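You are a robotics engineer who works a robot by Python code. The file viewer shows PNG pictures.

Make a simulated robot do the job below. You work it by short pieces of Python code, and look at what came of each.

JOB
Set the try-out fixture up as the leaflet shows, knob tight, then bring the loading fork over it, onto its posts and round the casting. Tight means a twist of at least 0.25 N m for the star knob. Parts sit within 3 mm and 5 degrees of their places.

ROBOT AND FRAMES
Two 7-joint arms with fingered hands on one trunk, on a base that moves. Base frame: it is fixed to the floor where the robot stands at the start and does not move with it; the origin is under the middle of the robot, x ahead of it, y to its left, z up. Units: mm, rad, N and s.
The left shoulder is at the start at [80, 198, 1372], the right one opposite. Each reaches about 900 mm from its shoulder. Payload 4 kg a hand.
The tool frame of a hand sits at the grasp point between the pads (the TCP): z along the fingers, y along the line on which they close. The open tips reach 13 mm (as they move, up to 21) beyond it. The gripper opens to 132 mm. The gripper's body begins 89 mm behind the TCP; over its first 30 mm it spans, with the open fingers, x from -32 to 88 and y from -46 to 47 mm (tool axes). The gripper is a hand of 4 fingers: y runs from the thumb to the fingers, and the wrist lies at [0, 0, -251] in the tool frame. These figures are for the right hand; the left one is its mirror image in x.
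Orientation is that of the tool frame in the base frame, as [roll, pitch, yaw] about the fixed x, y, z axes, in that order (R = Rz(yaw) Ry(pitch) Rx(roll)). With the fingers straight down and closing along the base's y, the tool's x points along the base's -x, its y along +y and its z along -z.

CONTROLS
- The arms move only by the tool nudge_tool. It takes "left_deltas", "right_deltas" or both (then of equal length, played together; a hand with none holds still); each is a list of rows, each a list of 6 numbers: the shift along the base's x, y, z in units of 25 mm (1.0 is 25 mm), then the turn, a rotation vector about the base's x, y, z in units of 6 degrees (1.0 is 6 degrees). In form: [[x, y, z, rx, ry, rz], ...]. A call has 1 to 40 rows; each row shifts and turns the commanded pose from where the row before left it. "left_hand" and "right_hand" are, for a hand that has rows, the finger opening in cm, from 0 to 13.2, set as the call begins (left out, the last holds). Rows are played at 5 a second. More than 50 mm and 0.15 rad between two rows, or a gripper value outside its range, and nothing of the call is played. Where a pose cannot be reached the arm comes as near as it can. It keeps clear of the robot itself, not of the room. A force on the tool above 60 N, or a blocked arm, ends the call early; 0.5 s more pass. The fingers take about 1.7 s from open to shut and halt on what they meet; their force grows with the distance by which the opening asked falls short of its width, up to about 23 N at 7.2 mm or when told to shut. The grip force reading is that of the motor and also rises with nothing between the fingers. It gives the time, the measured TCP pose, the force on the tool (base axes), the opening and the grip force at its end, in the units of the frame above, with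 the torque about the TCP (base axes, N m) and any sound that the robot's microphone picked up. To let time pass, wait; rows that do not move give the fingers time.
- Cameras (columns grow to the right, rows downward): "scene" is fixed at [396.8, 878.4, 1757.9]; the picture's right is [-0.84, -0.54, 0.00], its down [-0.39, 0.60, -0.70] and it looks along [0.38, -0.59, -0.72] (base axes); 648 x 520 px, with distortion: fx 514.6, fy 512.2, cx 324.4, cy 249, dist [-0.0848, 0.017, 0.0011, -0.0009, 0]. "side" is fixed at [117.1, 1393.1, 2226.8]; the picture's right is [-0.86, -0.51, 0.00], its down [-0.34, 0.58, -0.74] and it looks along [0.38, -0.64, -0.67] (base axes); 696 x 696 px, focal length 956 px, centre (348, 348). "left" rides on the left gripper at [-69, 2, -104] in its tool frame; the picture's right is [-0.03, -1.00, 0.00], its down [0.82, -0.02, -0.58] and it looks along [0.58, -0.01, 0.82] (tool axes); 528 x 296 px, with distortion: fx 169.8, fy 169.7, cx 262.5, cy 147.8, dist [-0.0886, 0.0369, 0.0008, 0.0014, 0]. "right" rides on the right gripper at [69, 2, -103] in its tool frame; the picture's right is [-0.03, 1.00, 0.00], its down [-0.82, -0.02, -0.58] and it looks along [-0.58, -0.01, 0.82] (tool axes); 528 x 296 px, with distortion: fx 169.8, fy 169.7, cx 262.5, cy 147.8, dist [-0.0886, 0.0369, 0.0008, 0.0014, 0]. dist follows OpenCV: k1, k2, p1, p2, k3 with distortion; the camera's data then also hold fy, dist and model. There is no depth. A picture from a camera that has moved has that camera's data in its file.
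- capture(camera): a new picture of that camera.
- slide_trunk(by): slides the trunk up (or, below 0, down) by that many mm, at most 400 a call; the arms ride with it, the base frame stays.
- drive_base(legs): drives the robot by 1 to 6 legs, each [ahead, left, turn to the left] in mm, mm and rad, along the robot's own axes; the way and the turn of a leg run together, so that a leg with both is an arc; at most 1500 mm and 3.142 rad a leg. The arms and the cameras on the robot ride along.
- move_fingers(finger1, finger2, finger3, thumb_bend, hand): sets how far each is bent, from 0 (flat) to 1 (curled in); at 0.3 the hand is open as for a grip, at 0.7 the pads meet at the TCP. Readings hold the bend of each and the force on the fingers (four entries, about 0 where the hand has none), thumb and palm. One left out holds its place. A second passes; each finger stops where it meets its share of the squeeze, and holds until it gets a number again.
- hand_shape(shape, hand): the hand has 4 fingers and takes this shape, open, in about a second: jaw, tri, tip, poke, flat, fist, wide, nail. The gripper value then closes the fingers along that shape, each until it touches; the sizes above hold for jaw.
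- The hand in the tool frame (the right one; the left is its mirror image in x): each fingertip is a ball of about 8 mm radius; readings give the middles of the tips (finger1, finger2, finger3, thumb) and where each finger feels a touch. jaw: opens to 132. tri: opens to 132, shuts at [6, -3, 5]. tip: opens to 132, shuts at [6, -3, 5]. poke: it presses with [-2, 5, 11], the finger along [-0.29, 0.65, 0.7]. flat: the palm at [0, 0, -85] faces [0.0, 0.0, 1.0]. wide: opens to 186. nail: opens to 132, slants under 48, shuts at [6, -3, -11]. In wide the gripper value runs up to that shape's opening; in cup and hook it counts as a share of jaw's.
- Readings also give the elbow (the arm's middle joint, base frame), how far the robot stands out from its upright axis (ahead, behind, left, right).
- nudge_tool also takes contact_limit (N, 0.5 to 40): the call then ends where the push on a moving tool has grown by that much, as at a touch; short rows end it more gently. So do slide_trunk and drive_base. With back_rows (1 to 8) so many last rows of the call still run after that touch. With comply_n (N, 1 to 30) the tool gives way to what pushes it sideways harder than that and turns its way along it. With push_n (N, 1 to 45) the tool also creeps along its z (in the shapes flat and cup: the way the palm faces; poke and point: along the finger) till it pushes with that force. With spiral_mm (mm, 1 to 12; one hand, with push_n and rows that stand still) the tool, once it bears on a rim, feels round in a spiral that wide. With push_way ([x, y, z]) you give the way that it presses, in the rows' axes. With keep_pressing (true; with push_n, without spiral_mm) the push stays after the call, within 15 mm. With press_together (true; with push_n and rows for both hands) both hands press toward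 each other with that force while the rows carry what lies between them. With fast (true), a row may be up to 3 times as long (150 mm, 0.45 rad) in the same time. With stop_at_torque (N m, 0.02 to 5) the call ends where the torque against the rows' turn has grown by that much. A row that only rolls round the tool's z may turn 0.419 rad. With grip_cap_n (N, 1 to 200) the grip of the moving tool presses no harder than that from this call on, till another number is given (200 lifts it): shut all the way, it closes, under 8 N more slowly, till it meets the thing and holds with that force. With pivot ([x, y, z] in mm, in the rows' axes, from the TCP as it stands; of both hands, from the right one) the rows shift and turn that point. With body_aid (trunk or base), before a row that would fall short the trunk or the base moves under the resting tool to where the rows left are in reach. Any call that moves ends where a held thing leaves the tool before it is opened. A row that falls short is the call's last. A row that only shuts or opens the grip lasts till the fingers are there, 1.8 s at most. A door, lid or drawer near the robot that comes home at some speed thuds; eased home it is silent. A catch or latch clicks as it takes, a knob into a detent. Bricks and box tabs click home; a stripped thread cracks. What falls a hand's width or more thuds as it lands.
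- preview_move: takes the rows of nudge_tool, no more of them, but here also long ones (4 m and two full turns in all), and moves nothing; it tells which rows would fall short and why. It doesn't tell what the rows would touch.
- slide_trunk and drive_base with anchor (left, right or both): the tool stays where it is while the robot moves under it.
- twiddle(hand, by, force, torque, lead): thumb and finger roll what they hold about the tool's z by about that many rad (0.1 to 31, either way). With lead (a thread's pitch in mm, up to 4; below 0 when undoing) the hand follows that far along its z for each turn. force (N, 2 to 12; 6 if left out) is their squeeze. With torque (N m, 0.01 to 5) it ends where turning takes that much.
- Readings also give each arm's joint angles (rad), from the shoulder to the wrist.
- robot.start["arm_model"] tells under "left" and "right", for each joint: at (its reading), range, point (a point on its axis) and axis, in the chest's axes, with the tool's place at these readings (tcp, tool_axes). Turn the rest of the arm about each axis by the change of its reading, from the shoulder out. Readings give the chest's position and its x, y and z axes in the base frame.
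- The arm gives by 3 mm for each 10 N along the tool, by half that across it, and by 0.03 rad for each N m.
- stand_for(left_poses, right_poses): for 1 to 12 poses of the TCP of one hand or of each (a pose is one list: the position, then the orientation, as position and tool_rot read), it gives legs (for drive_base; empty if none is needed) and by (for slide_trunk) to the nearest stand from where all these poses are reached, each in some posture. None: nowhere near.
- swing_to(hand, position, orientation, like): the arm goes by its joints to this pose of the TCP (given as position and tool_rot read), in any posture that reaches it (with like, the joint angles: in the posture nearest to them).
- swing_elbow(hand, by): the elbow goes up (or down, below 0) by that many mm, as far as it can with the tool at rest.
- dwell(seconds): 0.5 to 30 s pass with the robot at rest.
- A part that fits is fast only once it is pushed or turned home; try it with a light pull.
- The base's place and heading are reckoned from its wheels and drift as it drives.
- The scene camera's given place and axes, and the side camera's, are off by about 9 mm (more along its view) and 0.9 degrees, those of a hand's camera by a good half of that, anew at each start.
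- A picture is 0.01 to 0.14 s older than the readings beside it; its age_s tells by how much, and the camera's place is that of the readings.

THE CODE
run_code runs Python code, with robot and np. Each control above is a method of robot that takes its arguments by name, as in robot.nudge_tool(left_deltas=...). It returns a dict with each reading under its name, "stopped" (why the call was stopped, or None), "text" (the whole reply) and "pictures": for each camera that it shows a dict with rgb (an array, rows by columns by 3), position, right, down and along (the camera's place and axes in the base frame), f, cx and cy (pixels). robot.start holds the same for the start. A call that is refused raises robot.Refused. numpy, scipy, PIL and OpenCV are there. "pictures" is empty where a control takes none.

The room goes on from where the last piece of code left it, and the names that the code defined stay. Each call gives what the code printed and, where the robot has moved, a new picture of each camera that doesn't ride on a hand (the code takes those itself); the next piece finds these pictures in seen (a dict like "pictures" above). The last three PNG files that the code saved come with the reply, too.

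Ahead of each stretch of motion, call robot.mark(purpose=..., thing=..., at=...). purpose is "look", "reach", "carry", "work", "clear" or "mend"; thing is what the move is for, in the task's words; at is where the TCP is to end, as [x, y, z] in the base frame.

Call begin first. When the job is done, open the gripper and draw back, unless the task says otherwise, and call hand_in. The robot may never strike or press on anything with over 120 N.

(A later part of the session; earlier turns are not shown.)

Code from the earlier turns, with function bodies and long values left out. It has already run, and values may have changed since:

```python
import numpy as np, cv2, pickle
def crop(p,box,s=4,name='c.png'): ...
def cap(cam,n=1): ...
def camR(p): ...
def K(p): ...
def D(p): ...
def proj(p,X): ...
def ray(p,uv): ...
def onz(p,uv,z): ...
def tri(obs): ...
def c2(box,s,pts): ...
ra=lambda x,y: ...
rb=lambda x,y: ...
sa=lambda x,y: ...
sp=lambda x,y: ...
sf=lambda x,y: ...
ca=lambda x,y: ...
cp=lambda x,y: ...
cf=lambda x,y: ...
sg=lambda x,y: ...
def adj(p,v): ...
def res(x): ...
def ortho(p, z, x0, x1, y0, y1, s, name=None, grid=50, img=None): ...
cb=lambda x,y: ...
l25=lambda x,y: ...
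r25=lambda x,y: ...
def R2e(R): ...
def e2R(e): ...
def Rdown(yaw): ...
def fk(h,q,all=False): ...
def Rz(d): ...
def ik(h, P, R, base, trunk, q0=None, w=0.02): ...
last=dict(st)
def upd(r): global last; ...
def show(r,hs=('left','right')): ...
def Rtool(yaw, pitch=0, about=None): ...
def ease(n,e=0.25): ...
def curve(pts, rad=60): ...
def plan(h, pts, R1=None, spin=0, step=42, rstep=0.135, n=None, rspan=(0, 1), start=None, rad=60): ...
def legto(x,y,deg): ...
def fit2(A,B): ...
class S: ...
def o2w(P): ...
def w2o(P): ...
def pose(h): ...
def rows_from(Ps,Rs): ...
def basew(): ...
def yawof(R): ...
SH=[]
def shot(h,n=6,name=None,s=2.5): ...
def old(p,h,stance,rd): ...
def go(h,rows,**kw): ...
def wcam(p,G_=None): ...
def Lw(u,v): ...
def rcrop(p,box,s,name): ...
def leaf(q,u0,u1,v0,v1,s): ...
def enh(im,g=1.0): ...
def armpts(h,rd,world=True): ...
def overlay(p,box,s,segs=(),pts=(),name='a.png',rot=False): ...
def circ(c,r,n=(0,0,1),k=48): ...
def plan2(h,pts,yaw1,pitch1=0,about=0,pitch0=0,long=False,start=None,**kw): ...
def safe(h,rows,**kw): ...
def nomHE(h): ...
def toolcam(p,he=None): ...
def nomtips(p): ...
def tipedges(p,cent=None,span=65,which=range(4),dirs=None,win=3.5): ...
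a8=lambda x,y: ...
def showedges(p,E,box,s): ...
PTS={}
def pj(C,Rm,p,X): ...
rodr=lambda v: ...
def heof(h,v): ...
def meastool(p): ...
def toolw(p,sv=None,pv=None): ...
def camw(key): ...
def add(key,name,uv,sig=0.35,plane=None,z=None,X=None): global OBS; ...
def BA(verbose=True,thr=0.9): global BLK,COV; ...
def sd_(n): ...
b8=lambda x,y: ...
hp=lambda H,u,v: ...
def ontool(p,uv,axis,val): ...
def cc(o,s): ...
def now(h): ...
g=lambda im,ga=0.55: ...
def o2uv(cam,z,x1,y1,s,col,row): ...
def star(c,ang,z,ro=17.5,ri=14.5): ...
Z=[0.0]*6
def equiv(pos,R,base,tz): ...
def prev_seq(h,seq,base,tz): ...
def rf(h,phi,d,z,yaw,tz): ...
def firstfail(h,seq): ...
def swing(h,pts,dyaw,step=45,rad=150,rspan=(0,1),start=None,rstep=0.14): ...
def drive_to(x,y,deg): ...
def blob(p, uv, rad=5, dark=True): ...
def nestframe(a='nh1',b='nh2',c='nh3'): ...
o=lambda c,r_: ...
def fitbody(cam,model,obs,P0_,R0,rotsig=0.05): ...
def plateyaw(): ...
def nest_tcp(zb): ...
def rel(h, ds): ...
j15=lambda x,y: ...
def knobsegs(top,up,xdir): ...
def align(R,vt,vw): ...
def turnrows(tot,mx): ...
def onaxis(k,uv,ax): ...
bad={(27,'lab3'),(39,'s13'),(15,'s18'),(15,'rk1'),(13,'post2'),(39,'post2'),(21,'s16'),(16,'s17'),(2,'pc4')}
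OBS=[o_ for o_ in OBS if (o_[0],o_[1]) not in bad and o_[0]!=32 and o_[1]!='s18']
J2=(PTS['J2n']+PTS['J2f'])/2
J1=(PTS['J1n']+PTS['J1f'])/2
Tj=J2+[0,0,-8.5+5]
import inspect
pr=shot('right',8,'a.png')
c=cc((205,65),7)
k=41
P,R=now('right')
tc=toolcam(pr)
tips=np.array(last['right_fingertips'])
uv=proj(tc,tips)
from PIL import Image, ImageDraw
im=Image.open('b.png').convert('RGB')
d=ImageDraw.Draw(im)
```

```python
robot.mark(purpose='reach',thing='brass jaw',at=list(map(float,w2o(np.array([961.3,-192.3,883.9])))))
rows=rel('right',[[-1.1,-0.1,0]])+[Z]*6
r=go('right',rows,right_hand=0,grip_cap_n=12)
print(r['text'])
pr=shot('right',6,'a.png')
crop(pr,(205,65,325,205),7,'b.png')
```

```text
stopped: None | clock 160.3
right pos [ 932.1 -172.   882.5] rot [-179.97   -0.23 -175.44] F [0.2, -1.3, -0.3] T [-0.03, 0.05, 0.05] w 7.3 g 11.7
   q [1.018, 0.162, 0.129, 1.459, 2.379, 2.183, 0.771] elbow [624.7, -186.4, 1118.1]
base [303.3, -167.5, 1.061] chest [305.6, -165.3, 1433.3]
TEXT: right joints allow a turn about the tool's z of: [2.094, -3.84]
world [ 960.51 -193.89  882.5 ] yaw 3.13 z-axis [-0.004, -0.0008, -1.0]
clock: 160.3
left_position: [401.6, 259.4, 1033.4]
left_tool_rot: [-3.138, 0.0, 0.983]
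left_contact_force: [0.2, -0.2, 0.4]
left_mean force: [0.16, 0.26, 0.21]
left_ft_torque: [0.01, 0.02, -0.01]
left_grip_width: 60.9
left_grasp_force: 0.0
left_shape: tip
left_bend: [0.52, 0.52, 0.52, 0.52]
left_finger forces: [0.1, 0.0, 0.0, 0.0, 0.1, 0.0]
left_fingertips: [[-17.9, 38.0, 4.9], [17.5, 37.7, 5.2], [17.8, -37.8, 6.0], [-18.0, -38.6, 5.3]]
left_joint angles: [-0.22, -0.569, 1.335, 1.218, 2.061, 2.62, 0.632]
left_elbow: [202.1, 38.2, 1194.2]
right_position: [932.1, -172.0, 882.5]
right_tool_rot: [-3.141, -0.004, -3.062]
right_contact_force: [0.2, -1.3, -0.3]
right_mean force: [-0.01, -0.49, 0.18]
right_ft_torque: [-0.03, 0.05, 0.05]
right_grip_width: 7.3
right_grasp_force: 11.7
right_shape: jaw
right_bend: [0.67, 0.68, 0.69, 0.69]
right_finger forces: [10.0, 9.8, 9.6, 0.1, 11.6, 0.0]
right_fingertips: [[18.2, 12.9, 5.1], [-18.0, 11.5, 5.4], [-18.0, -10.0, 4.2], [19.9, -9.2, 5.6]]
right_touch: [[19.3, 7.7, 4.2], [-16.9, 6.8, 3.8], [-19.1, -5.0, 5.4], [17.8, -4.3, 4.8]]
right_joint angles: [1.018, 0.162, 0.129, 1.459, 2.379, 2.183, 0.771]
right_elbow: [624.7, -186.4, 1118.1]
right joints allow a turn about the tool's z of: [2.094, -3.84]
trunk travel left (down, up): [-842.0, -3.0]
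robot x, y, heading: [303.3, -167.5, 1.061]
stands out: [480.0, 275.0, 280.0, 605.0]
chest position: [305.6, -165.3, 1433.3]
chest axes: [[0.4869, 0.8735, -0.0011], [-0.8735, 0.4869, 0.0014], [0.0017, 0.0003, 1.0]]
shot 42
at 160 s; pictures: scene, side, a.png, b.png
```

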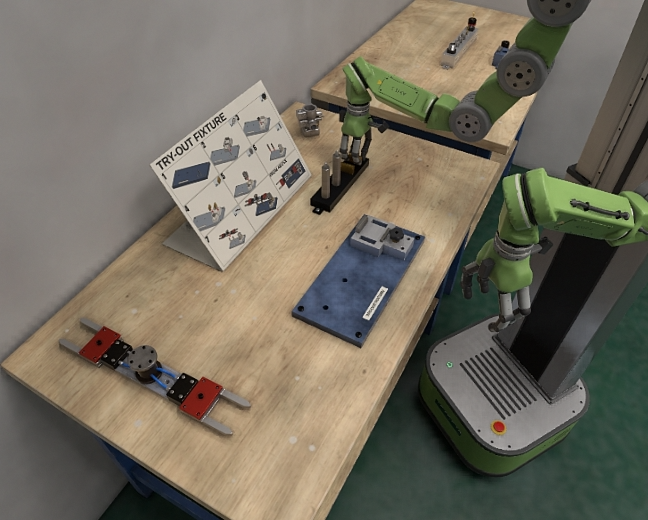

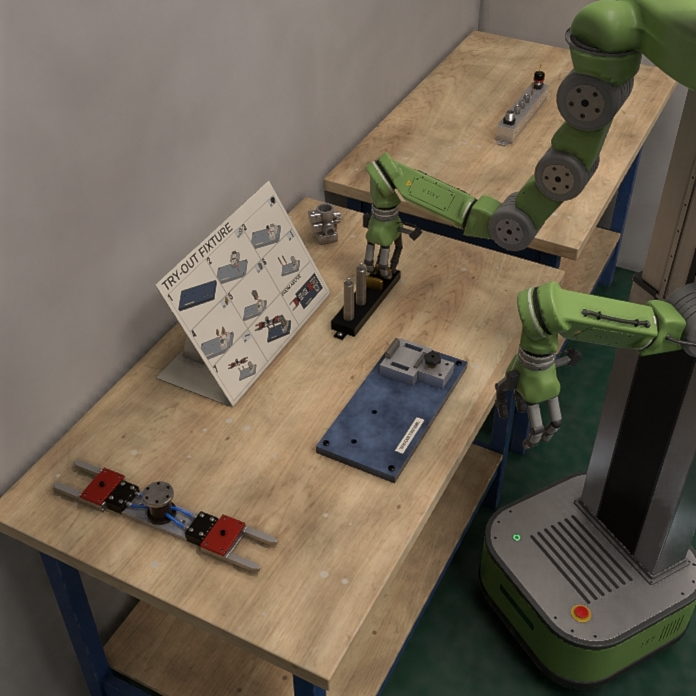

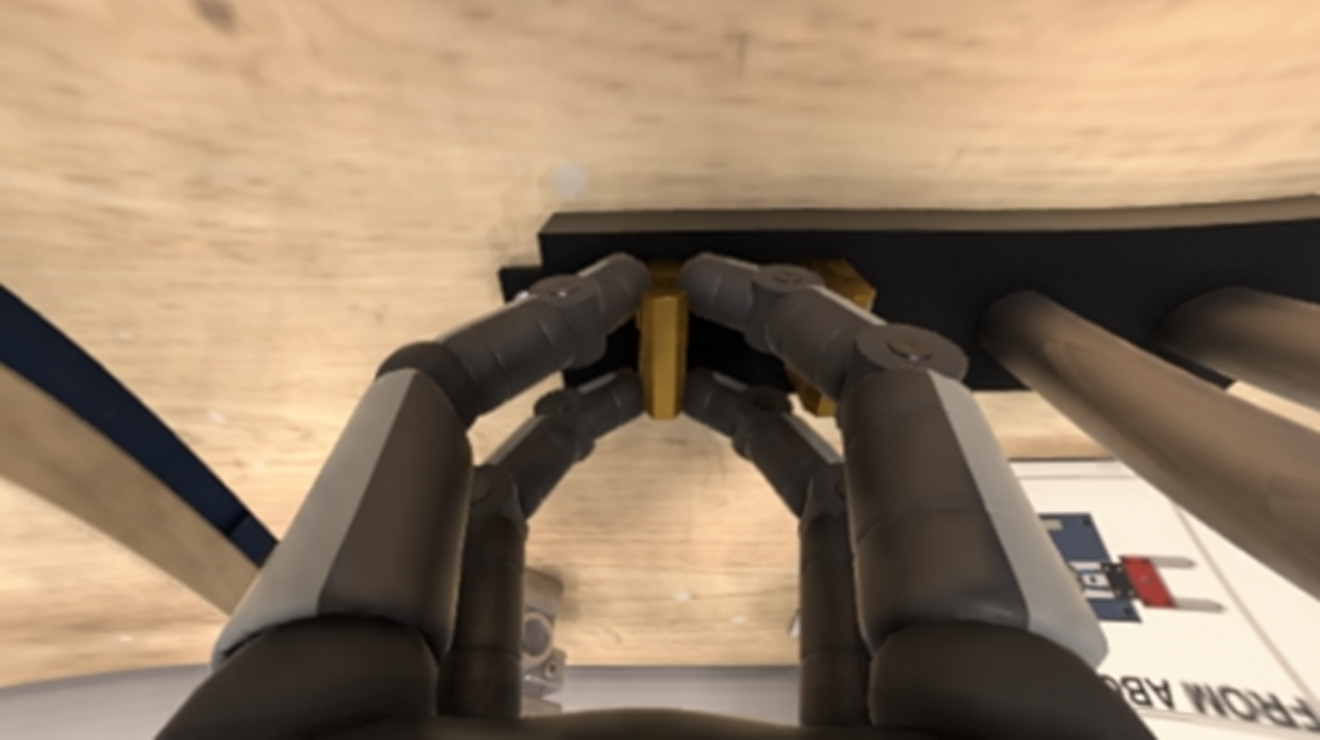

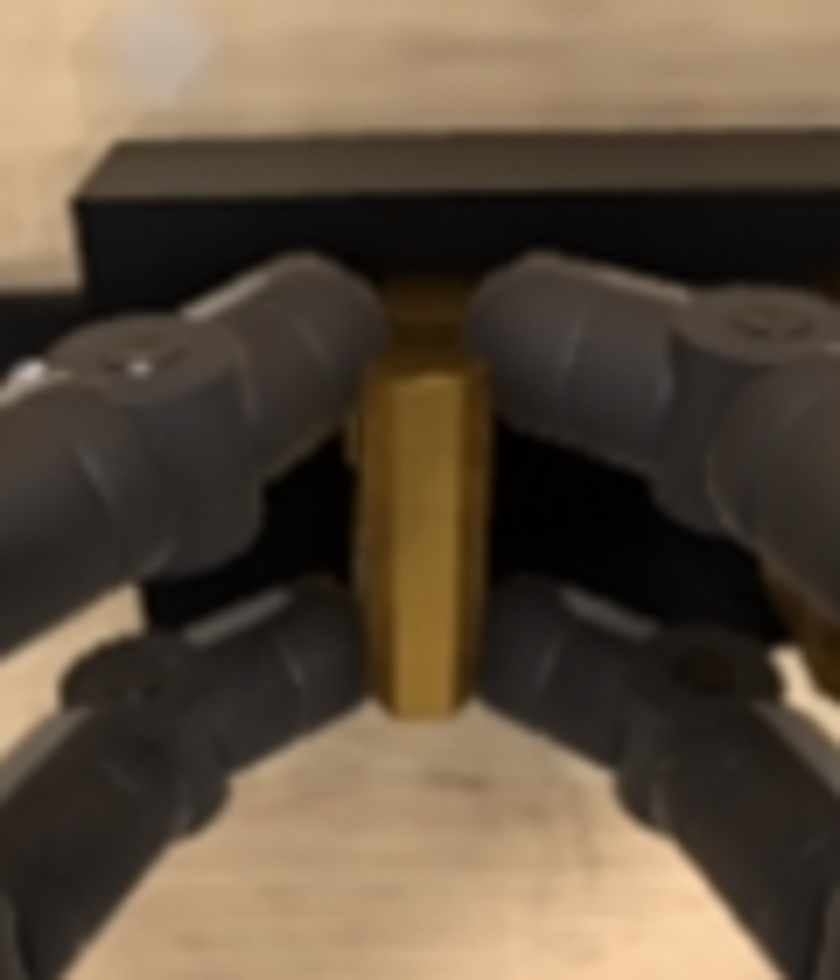

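```python
c=cc((205,65),7)
print(ontool(pr,[c(428,374),c(424,720)],2,-5.0))
SA=np.mean([PTS['PnsA%d'%i] for i in (1,2,3,4)],axis=0)
uu=np.array([np.cos(np.radians(3)),np.sin(np.radians(3)),0]); vv=np.array([-uu[1],uu[0],0])
SB=(PTS['PnsB3']+PTS['PnsB4'])/2-6.3*vv
print(SA,SB,(SB-SA)@vv,(SB-SA)@uu)
P0=pose('right')[0]
up=rel('right',[[0,0,5],[0,0,8],[0,0,12],[0,0,14]])
st=P0+[0,0,39]
pts=[np.array([890,-180,945.]),np.array([815,-50,952.]),np.array([SB[0],SB[1],952.])]
rows=up+plan('right',pts,start=(st,pose('right')[1]),step=40,rad=60)
print(len(rows)); print(np.round(np.array(rows)[:,:3]*25,1))
print(robot.preview_move(right_deltas=[list(map(float,x)) for x in rows])['text'])
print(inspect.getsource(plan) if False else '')
```

```text
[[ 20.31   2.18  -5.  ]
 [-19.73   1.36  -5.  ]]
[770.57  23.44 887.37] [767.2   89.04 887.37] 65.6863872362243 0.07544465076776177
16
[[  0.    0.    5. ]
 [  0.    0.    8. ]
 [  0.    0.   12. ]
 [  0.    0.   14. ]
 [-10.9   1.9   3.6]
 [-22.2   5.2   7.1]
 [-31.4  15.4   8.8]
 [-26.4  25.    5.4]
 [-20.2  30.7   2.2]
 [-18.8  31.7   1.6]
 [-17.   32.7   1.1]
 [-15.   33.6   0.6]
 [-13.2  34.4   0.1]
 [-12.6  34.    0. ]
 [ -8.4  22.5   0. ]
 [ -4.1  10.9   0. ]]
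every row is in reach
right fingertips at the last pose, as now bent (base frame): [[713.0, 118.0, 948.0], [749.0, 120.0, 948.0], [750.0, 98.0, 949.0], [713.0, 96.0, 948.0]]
at 160 s; pictures: scene, side
```

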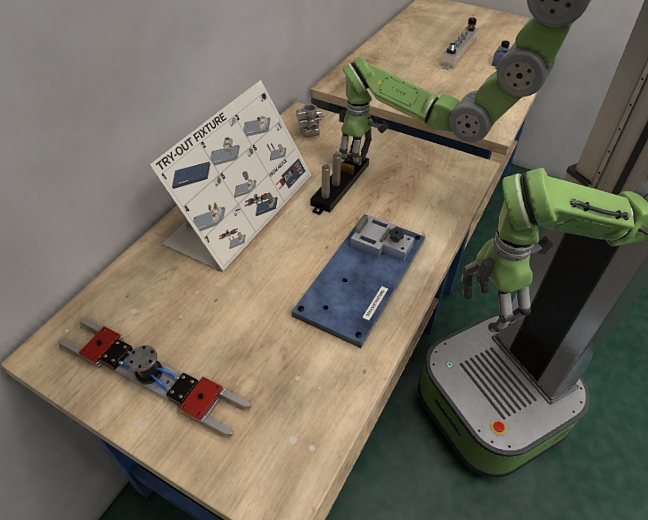

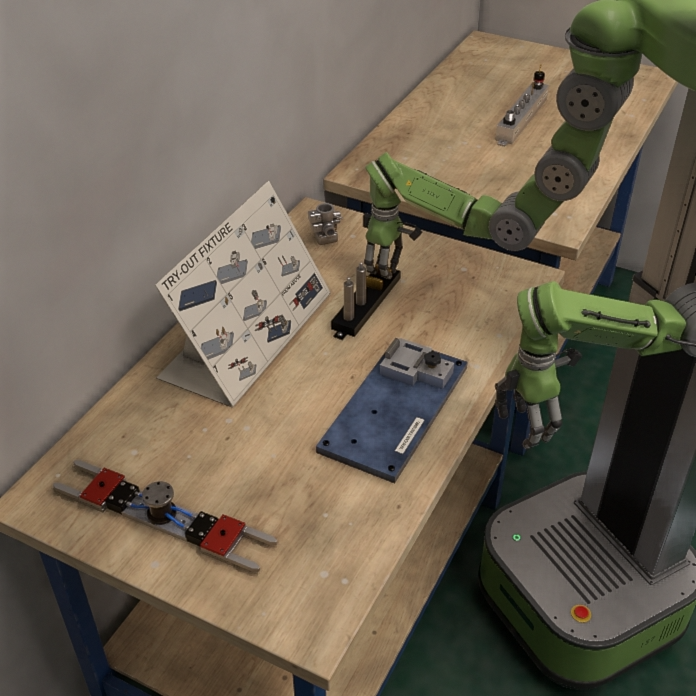

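```python
pts=[np.array([890,-180,945.]),np.array([815,-50,950.]),np.array([SB[0],SB[1]-1.5,942.])]
rows=up+plan('right',pts,start=(st,pose('right')[1]),step=40,rad=60)
robot.mark(purpose='carry',thing='brass jaw',at=list(map(float,w2o(np.array([SB[0],SB[1],900.])))))
r=go('right',rows)
pr=shot('right',8,'a.png')
crop(pr,(185,55,345,205),6,'b.png')
print(last['right_finger forces'],last['right_fingertips'])
```

```text
stopped: None | clock 164.7
right pos [732.6 105.6 944. ] rot [-179.97   -0.11 -175.44] F [0.9, 0.1, -1.3] T [0.02, -0.03, -0.02] w 7.4 g 11.8
   q [0.126, 0.003, 0.204, 1.77, 2.08, 2.601, 1.365] elbow [556.2, -137.6, 1108.8]
base [303.3, -167.5, 1.061] chest [304.2, -164.0, 1432.9]
TEXT: right joints allow a turn about the tool's z of: [1.571, -4.538]
world [767.98  88.59 944.  ] yaw 3.13 z-axis [-0.002, -0.0007, -1.0]
shot 43
[10.7, 10.4, 10.1, 0.1, 10.9, 0.1] [[18.2, 12.9, 5.1], [-18.0, 11.5, 5.4], [-18.0, -10.0, 4.2], [19.9, -9.2, 5.6]]
at 165 s; pictures: scene, side, a.png, b.png
```

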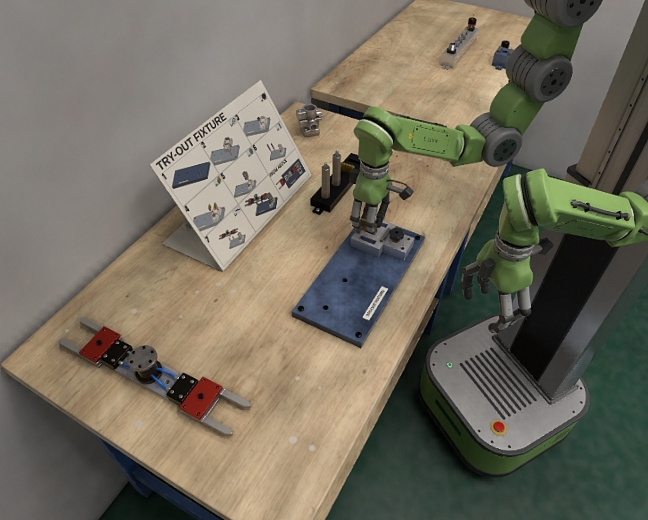

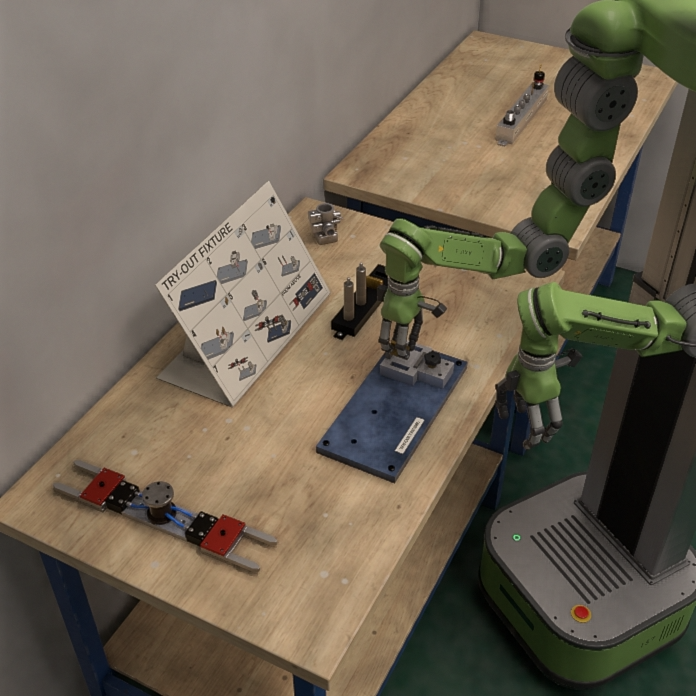

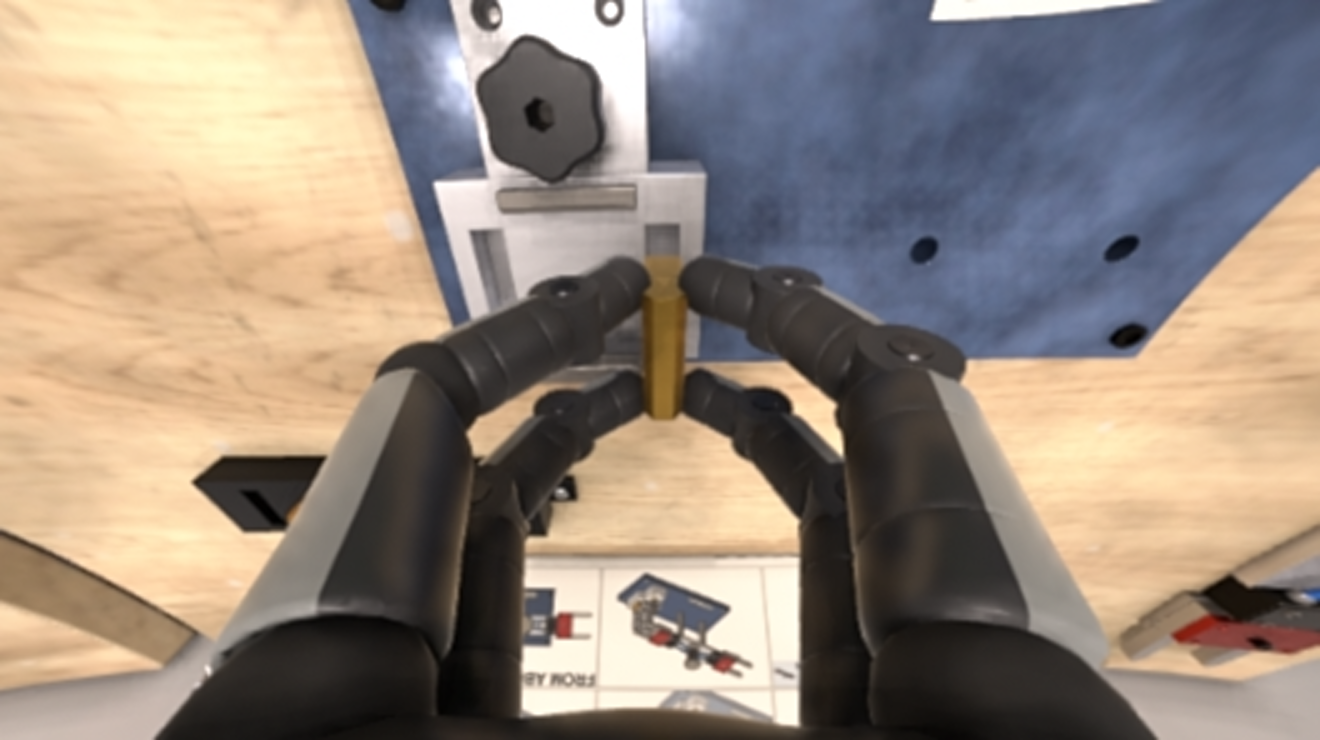

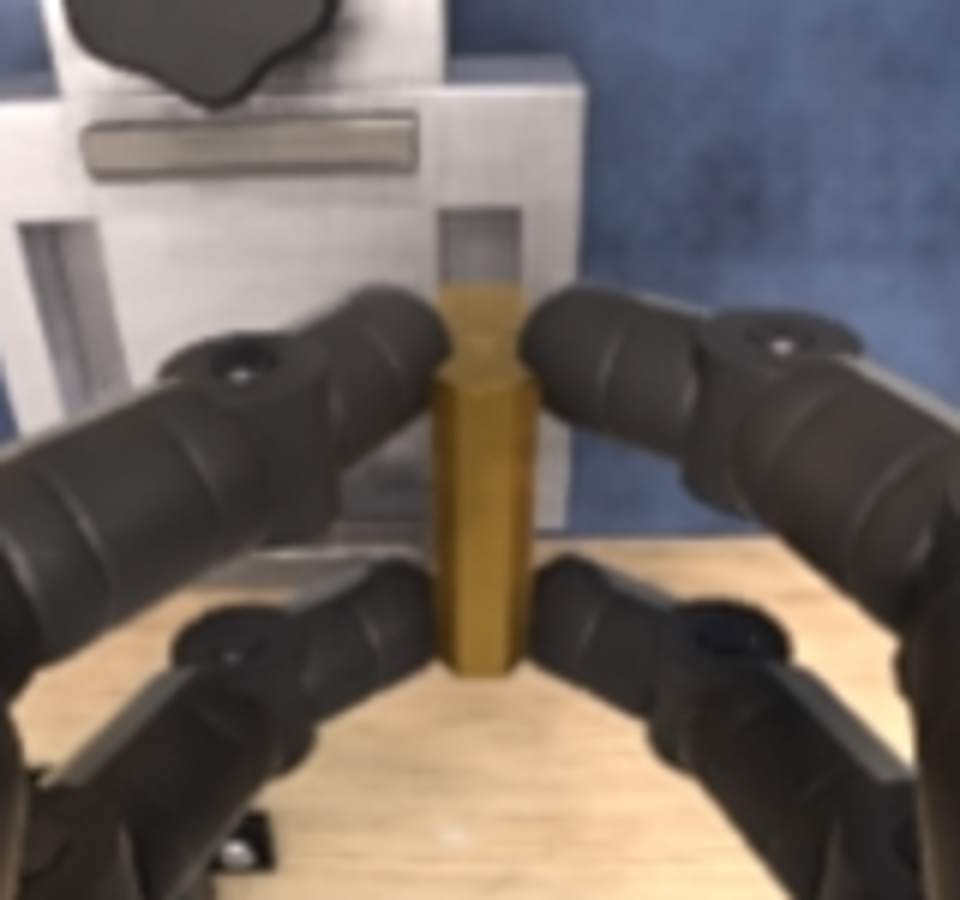

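```python
k=43; c=cc((185,55),6)
add(k,'PnsB3',c(522,207)); add(k,'PnsB2',c(440,209),plane='pn',X=np.array([747.2,81.7,887.4])); add(k,'PnsA2',c(17,222)); add(k,'PnsA3',c(98,220)); add(k,'Pnw2',c(585,87)); add(k,'Pnw3',c(563,528),0.6)
add(k,'Pnw1',l25(433,181),0.5)
for n_,uv,dk in [('hA',(924,248),True),('hB',(1122,247),True)]:
    b=blob(pr,l25(*uv),8,True); print(n_,b,l25(*uv)); add(k,n_,b,0.4)
add(k,'pc1',l25(1139,356),0.6)
BA(True)
P,R=now('right'); print(P,yawof(R),R[:,2])
for n_ in ['PnsB2','PnsB3','PnsB4','PnsA2','PnsA3','hA','hB']: print(n_,PTS[n_].round(2),(R.T@(PTS[n_]-P)).round(2))
print('jaw top',ontool(pr,[c(486,394),c(482,675)],2,-5.0))
print('jaw bottom',ontool(pr,[c(440,286),c(524,284)],0,20.3))
print('slot',ontool(pr,[c(440,209),c(522,207)],2,P[2]-887.4))
```

```text
hA [369.22  99.59] (369.3, 98.9)
hB [448.28  98.9 ] (448.5, 98.5)
it 2 cost 308.8 nobs 363 tip r,dz [ 8.32 -0.11]
left [ 6.24 -2.02  5.58] [-0.63 -0.32  0.17] sd [0.29 0.2  0.45] [0.06 0.09 0.06]
right [-4.49 -0.26  3.03] [ 0.54  0.18 -0.28] sd [0.3  0.25 0.48] [0.06 0.07 0.06]
stance [33.14  1.31 -1.44] planes {'t': 839.7, 'n': 867.6, 'p': 859.6, 'b': 861.1, 'L': 1104.5, 'f': 911.8, 'r': 868.7, 'o': 972.7, 'red': 863.3, 'knz': 865.4, 'pn': 887.4, 'rk': 864.2, 'jt': 887.7}
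outliers [(6, 'r1d', [0.9, -0.3]), (7, 'r1d', [-1.1, -0.5]), (8, 'kn2', [1.0, -1.3]), (14, 'L3', [-1.0, -1.4]), (15, 'J1n', [-0.5, -1.0]), (20, 'Pnw1', [-0.9, -0.2]), (20, 'Pnw4', [1.0, -0.8])]
[767.6   87.35 943.38] 3.0557931636742843 [-0. -0. -1.]
PnsB2 [747.37  81.68 887.4 ] [20.35 -4.56 56.03]
PnsB3 [746.7   94.17 887.4 ] [20.36  7.94 56.03]
PnsB4 [787.33  96.24 887.41] [-20.32   7.84  55.91]
PnsA2 [750.63  15.94 887.4 ] [ 20.6  -70.39  56.05]
PnsA3 [749.98  28.59 887.39] [ 20.58 -57.72  56.06]
hA [760.75 206.21 859.65] [  0.28 119.07  83.7 ]
hB [755.95 296.14 859.65] [  0.28 209.14  83.68]
jaw top [[ 18.81   2.07  -5.  ]
 [-19.37   1.18  -5.  ]]
jaw bottom [[20.3  -3.48 22.66]
 [20.3   6.96 22.87]]
slot [[20.37 -4.56 55.98]
 [20.44  7.87 55.98]]
at 165 s; pictures: none, as the robot has not moved
```

```python
crop(pr,(240,80,290,130),18,'a.png')
ps=cap('side',8)
crop(ps,(370,325,440,390),13,'b.png')
pc=cap('scene',8)
crop(pc,(340,205,410,265),13,'c.png')
```

```text
at 165 s; pictures: a.png, b.png, c.png
```

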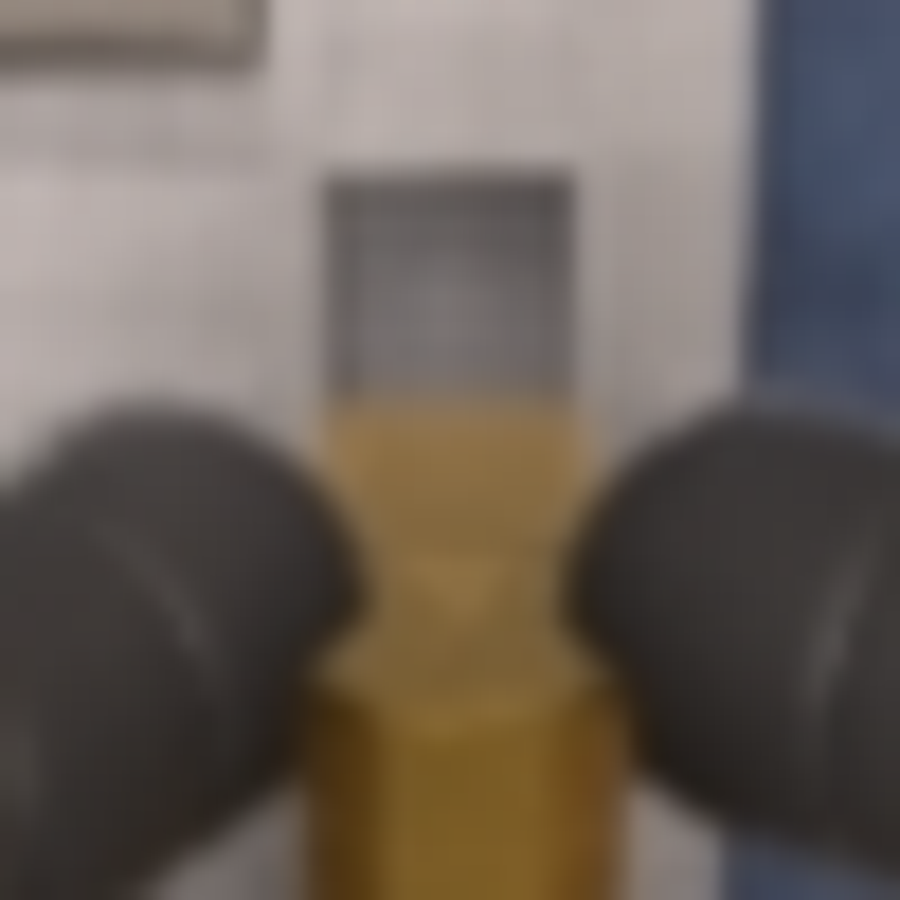

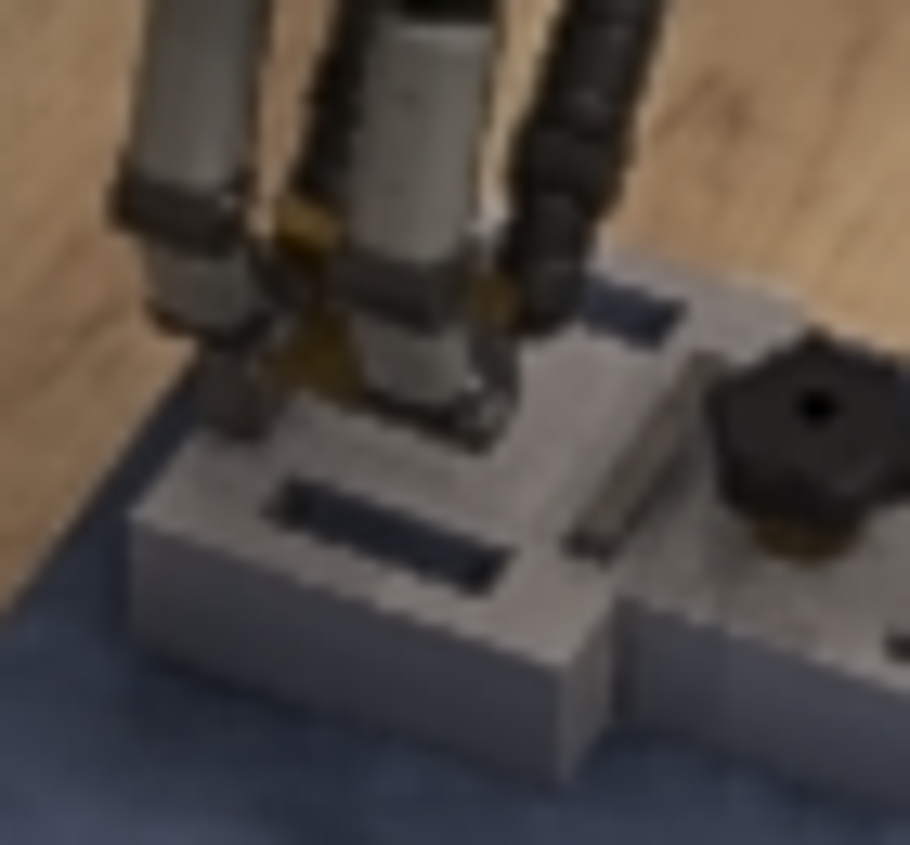

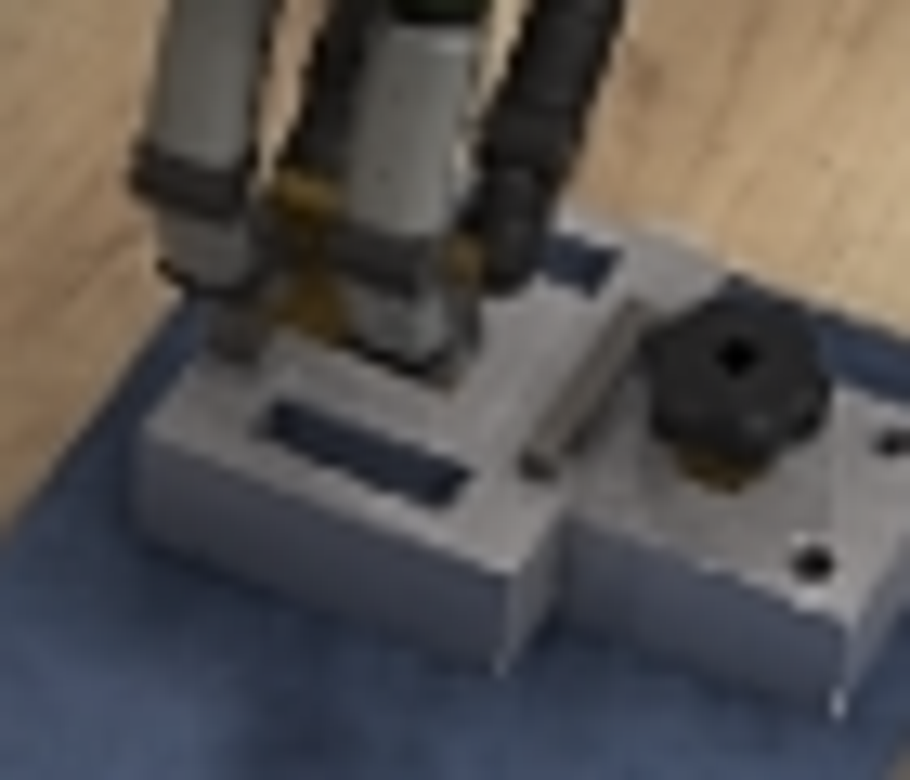

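```python
def relr(h,ds):
    rows=rel(h,[d[:3] for d in ds])
    out=[]
    for r_,d in zip(rows,ds):
        r_=list(map(float,r_))
        if len(d)>3: r_[5]=d[3]/6.
        out.append(r_)
    return out
rows=relr('right',[[0.2,0,-8,0.5],[0.1,0,-10,0.6],[0,0,-6]])
r=go('right',rows)
pr=shot('right',6)
crop(pr,(225,70,305,150),11,'a.png')
```

```text
stopped: None | clock 166.4
right pos [731.7 105.  918.5] rot [ 179.74    0.11 -174.58] F [-0.8, 0.0, -0.8] T [0.0, -0.02, 0.02] w 7.4 g 12.3
   q [0.126, 0.021, 0.14, 1.772, 2.166, 2.491, 1.436] elbow [552.3, -138.6, 1098.8]
base [303.3, -167.5, 1.061] chest [303.6, -163.1, 1425.9]
TEXT: right joints allow a turn about the tool's z of: [1.571, -4.538]
world [767.24  87.93 918.5 ] yaw 3.98 z-axis [0.0017, 0.0047, -1.0]
shot 44
at 166 s; pictures: scene, side, a.png
```

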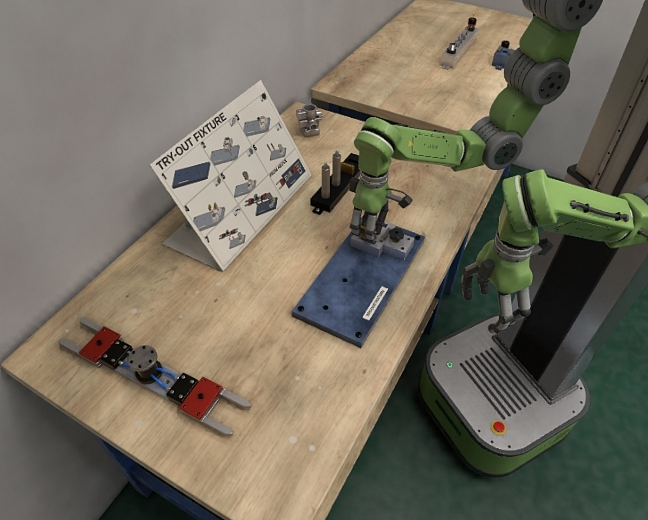

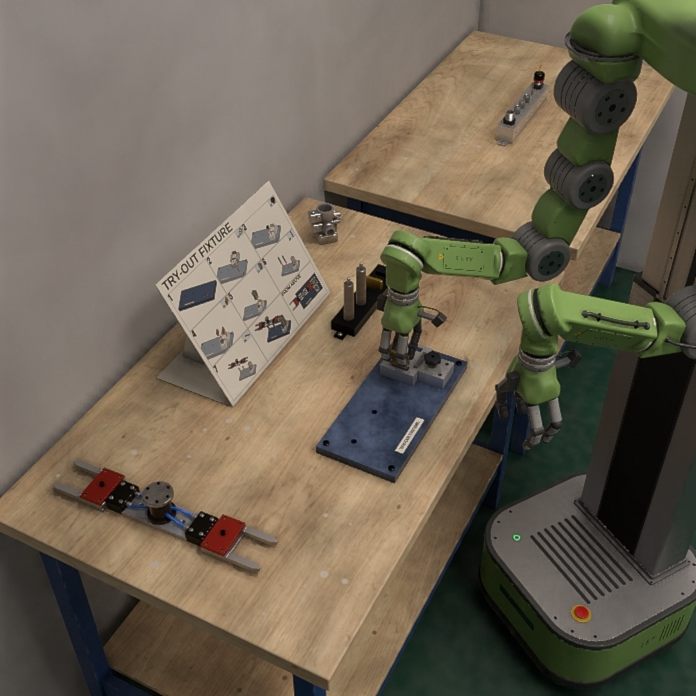

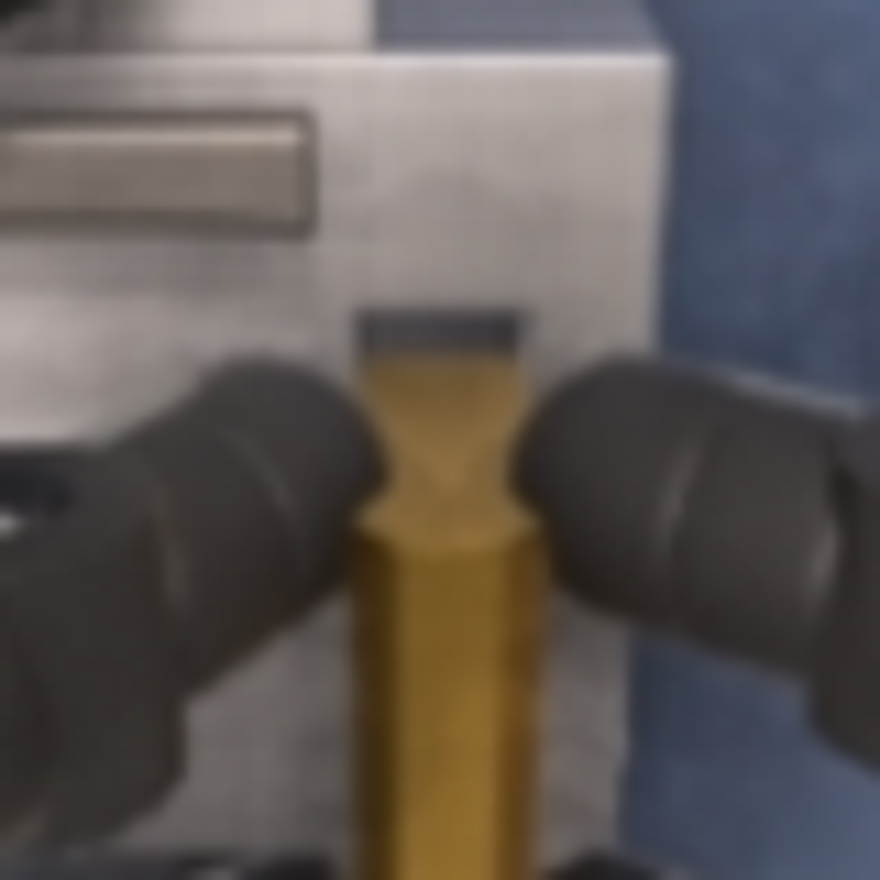

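```python
c=cc((225,70),11)
P,R=pose('right')
print('slot',ontool(pr,[c(357,312),c(527,310)],2,P[2]-887.4-0.5), ontool(pr,[c(672,52)],2,P[2]-887.4-0.5), ontool(pr,[c(619,830)],2,P[2]-887.4-0.5))
print('jaw',ontool(pr,[c(360,356),c(530,356)],0,20.3))
```

```text
slot [[20.97 -4.43 30.6 ]
 [20.9   7.66 30.6 ]] [[38.37 17.06 30.6 ]] [[-23.96  15.95  30.6 ]]
jaw [[20.3  -3.98 23.42]
 [20.3   7.56 22.86]]
at 166 s; pictures: none, as the robot has not moved
```

```python
rows=relr('right',[[0,0,-4]]*7)
r=go('right',rows,contact_limit=5)
pr=shot('right',6)
crop(pr,(215,70,315,170),9,'a.png')
print(last['right_finger forces'],last['right_fingertips'])
```

```text
stopped: stopped in row 3 (right hand): the force on the tool changed by as much as was asked; the commanded pose now lies on the row's line, as far along as the tool got | clock 167.6
right pos [731.9 105.8 913. ] rot [ 179.85    0.11 -174.58] F [1.0, -0.2, 0.0] T [-0.02, 0.01, -0.01] w 7.5 g 11.9
   q [0.122, 0.026, 0.126, 1.763, 2.187, 2.461, 1.461] elbow [552.6, -140.2, 1097.0]
base [303.3, -167.5, 1.061] chest [303.6, -163.2, 1425.9]
TEXT: right joints allow a turn about the tool's z of: [1.571, -4.538] | stopped in row 3 (right hand): the force on the tool changed by as much as was asked; the commanded pose now lies on the row's line, as far along as the tool got
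world [767.46  88.72 913.  ] yaw 3.98 z-axis [0.0018, 0.0027, -1.0]
shot 45
[11.1, 11.3, 11.1, 0.0, 11.8, 0.0] [[17.7, 13.3, 4.0], [-17.4, 11.9, 4.5], [-18.0, -10.0, 4.2], [19.9, -9.2, 5.6]]
at 168 s; pictures: scene, side, a.png
```

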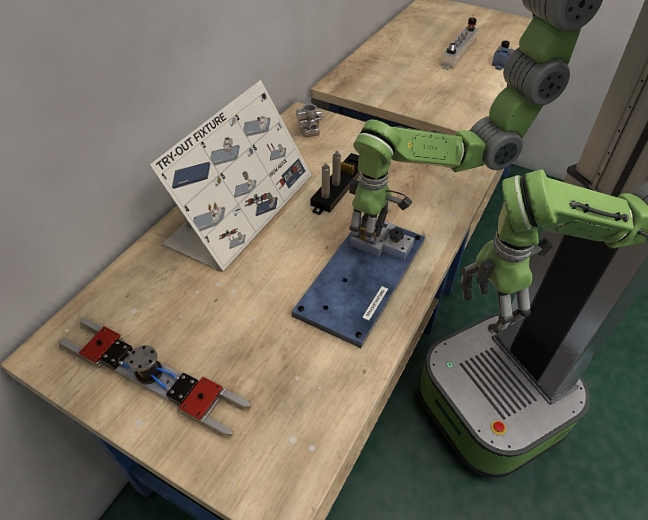

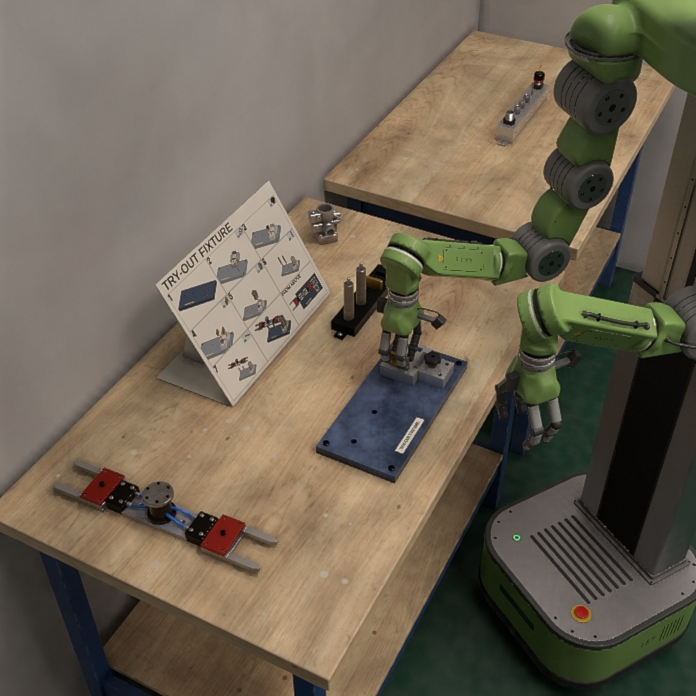

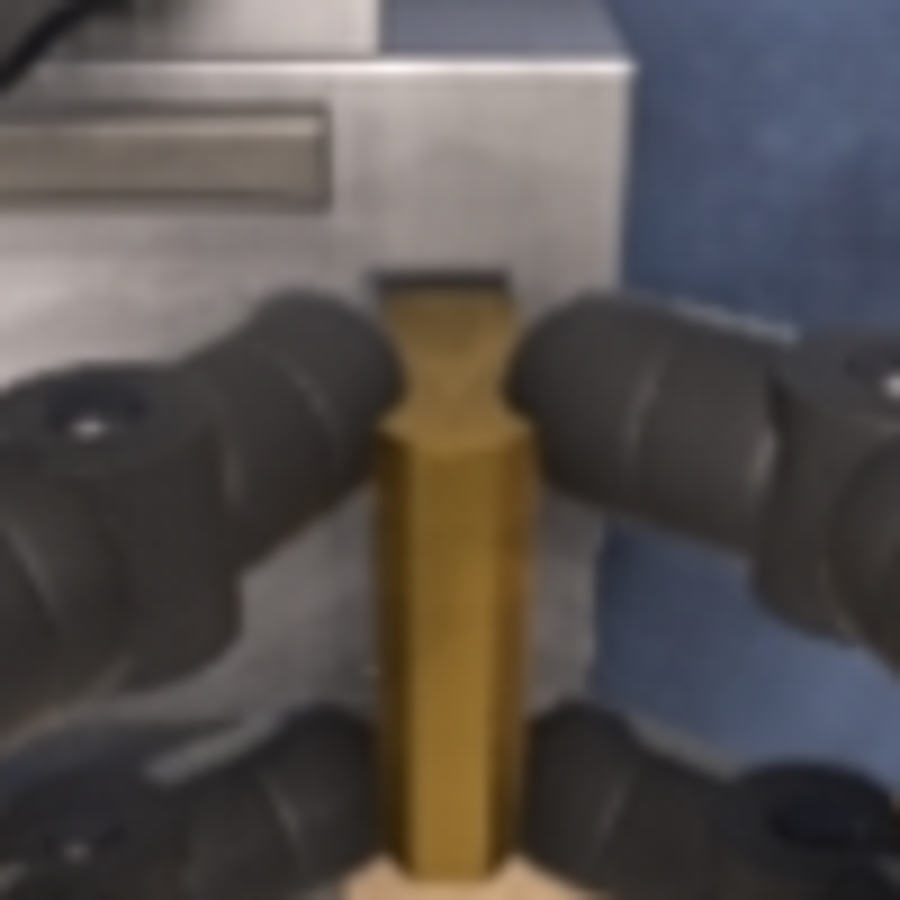

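```python
c=cc((215,70),9)
P,R=pose('right')
for zz in (24.5,25.5):
    print(zz,'slot',ontool(pr,[c(368,272),c(513,272)],2,zz).round(2).tolist(), 'jaw',ontool(pr,[c(381,291),c(520,291)],2,24.3).round(2).tolist())
print(ontool(pr,[c(636,63),c(592,690)],2,25))
print(ontool(pr,[c(455,455),c(452,878)],2,-5))
im=np.asarray(pr['rgb']).astype(float)
np.set_printoptions(linewidth=200)
print(im[97:106,252:277].mean(2).round(0))
print((im[97:106,252:277,0]-im[97:106,252:277,2]).round(0))
```

```text
24.5 slot [[21.6, -5.35, 24.5], [21.38, 6.74, 24.5]] jaw [[20.0, -4.32, 24.3], [19.8, 7.33, 24.3]]
25.5 slot [[21.25, -5.41, 25.5], [21.03, 6.78, 25.5]] jaw [[20.0, -4.32, 24.3], [19.8, 7.33, 24.3]]
[[ 37.97  16.2   25.  ]
 [-21.46  14.97  25.  ]]
[[ 18.91   1.79  -5.  ]
 [-19.39   1.08  -5.  ]]
[[126. 127. 128. 130. 132. 135. 139. 143. 142. 140. 140. 139. 138. 138. 136. 135. 135. 134. 131. 129. 128. 129. 127. 125. 127.]
 [126. 127. 128. 128. 128. 130. 134. 137. 136. 134. 134. 134. 132. 131. 130. 129. 130. 129. 126. 125. 124. 125. 124. 124. 125.]
 [126. 126. 126. 119. 113. 112. 114. 114. 113. 112. 112. 111. 109. 108. 108. 107. 109. 109. 107. 111. 121. 123. 122. 121. 124.]
 [128. 128. 121. 104.  89.  80.  77.  75.  74.  73.  71.  70.  70.  70.  69.  68.  70.  70.  72.  90. 114. 119. 119. 120. 121.]
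 [127. 126. 117.  99.  80.  61.  53.  52.  51.  50.  50.  49.  49.  49.  49.  50.  49.  49.  52.  78. 106. 114. 113. 113. 118.]
 [109. 116. 112.  99.  84.  64.  58.  59.  60.  62.  64.  65.  64.  64.  64.  63.  63.  62.  61.  73.  98. 105. 106. 107. 112.]
 [ 82.  95. 102.  97.  87.  71.  67.  68.  70.  73.  76.  76.  76.  75.  74.  74.  76.  75.  70.  74.  90. 101. 103. 102. 100.]
 [ 65.  70.  79.  84.  84.  74.  71.  72.  72.  74.  76.  77.  77.  77.  75.  75.  78.  79.  75.  77.  89.  99.  99.  89.  77.]
 [ 60.  59.  62.  68.  74.  75.  75.  73.  74.  75.  75.  76.  77.  77.  76.  76.  80.  83.  81.  83.  89.  91.  82.  68.  58.]]
[[11. 10. 10. 11. 11. 11. 12. 13. 13. 12. 12. 12. 12. 12. 12. 13. 13. 12. 12. 12. 11. 11. 11. 12. 12.]
 [11. 10. 10. 10. 10. 10. 11. 11. 12. 12. 12. 12. 12. 12. 12. 12. 12. 12. 12. 11. 12. 10. 11. 11. 12.]
 [10. 10.  9.  8.  8.  8.  9.  9. 10. 11. 11. 10.  9. 10. 10. 10. 10.  9.  9.  9. 10. 10. 11. 12. 11.]
 [10. 10.  8.  7.  4.  5.  6.  6.  8.  9.  9.  9.  9.  9.  9.  8.  8.  8.  8.  7.  7. 10. 11. 11. 11.]
 [ 8.  8.  7.  4.  3.  4.  7. 10. 12. 13. 14. 14. 14. 14. 13. 14. 13. 13. 11.  9.  9.  9. 10. 10. 10.]
 [ 7.  6.  6.  4.  3.  8. 15. 20. 24. 25. 26. 28. 27. 28. 27. 27. 27. 26. 23. 18. 14. 12. 10. 10. 10.]
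 [ 5.  5.  4.  4.  6. 14. 26. 34. 38. 40. 41. 42. 43. 42. 43. 42. 43. 41. 38. 31. 22. 15. 10.  8.  8.]
 [ 3.  2.  3.  3.  8. 19. 33. 43. 47. 49. 50. 50. 51. 50. 51. 51. 52. 51. 48. 41. 30. 18. 11.  7.  6.]
 [ 2.  2.  2.  3.  8. 20. 36. 46. 51. 52. 53. 54. 55. 54. 55. 56. 57. 56. 55. 47. 35. 21. 11.  6.  5.]]
at 168 s; pictures: none, as the robot has not moved
```

```python
rows=relr('right',[[-0.9,-0.85,0.2],[0,0,0],[0,0,-2]]+[[0,0,-4]]*5)
r=go('right',rows,contact_limit=6)
pr=shot('right',6)
crop(pr,(215,70,315,170),9,'a.png')
print(last['right_finger forces'],last['right_fingertips'])
```

```text
stopped: stopped in row 5 (right hand): the force on the tool changed by as much as was asked; the commanded pose now lies on the row's line, as far along as the tool got | clock 169.1
right pos [730.  105.5 912.1] rot [ 179.85    0.   -174.58] F [-1.8, 0.5, -1.7] T [0.0, 0.08, -0.01] w 7.5 g 12.0
   q [0.124, 0.023, 0.126, 1.765, 2.19, 2.459, 1.463] elbow [552.5, -139.0, 1096.4]
base [303.3, -167.5, 1.061] chest [303.9, -162.6, 1425.8]
TEXT: right joints allow a turn about the tool's z of: [1.571, -4.538] | stopped in row 5 (right hand): the force on the tool changed by as much as was asked; the commanded pose now lies on the row's line, as far along as the tool got
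world [765.55  88.47 912.1 ] yaw 3.98 z-axis [-0.0002, 0.0026, -1.0]
shot 46
[11.2, 11.2, 10.2, 0.0, 11.9, 0.0] [[17.7, 13.3, 4.0], [-17.4, 11.9, 4.5], [-18.0, -10.0, 4.2], [19.9, -9.2, 5.6]]
at 169 s; pictures: scene, side, a.png
```

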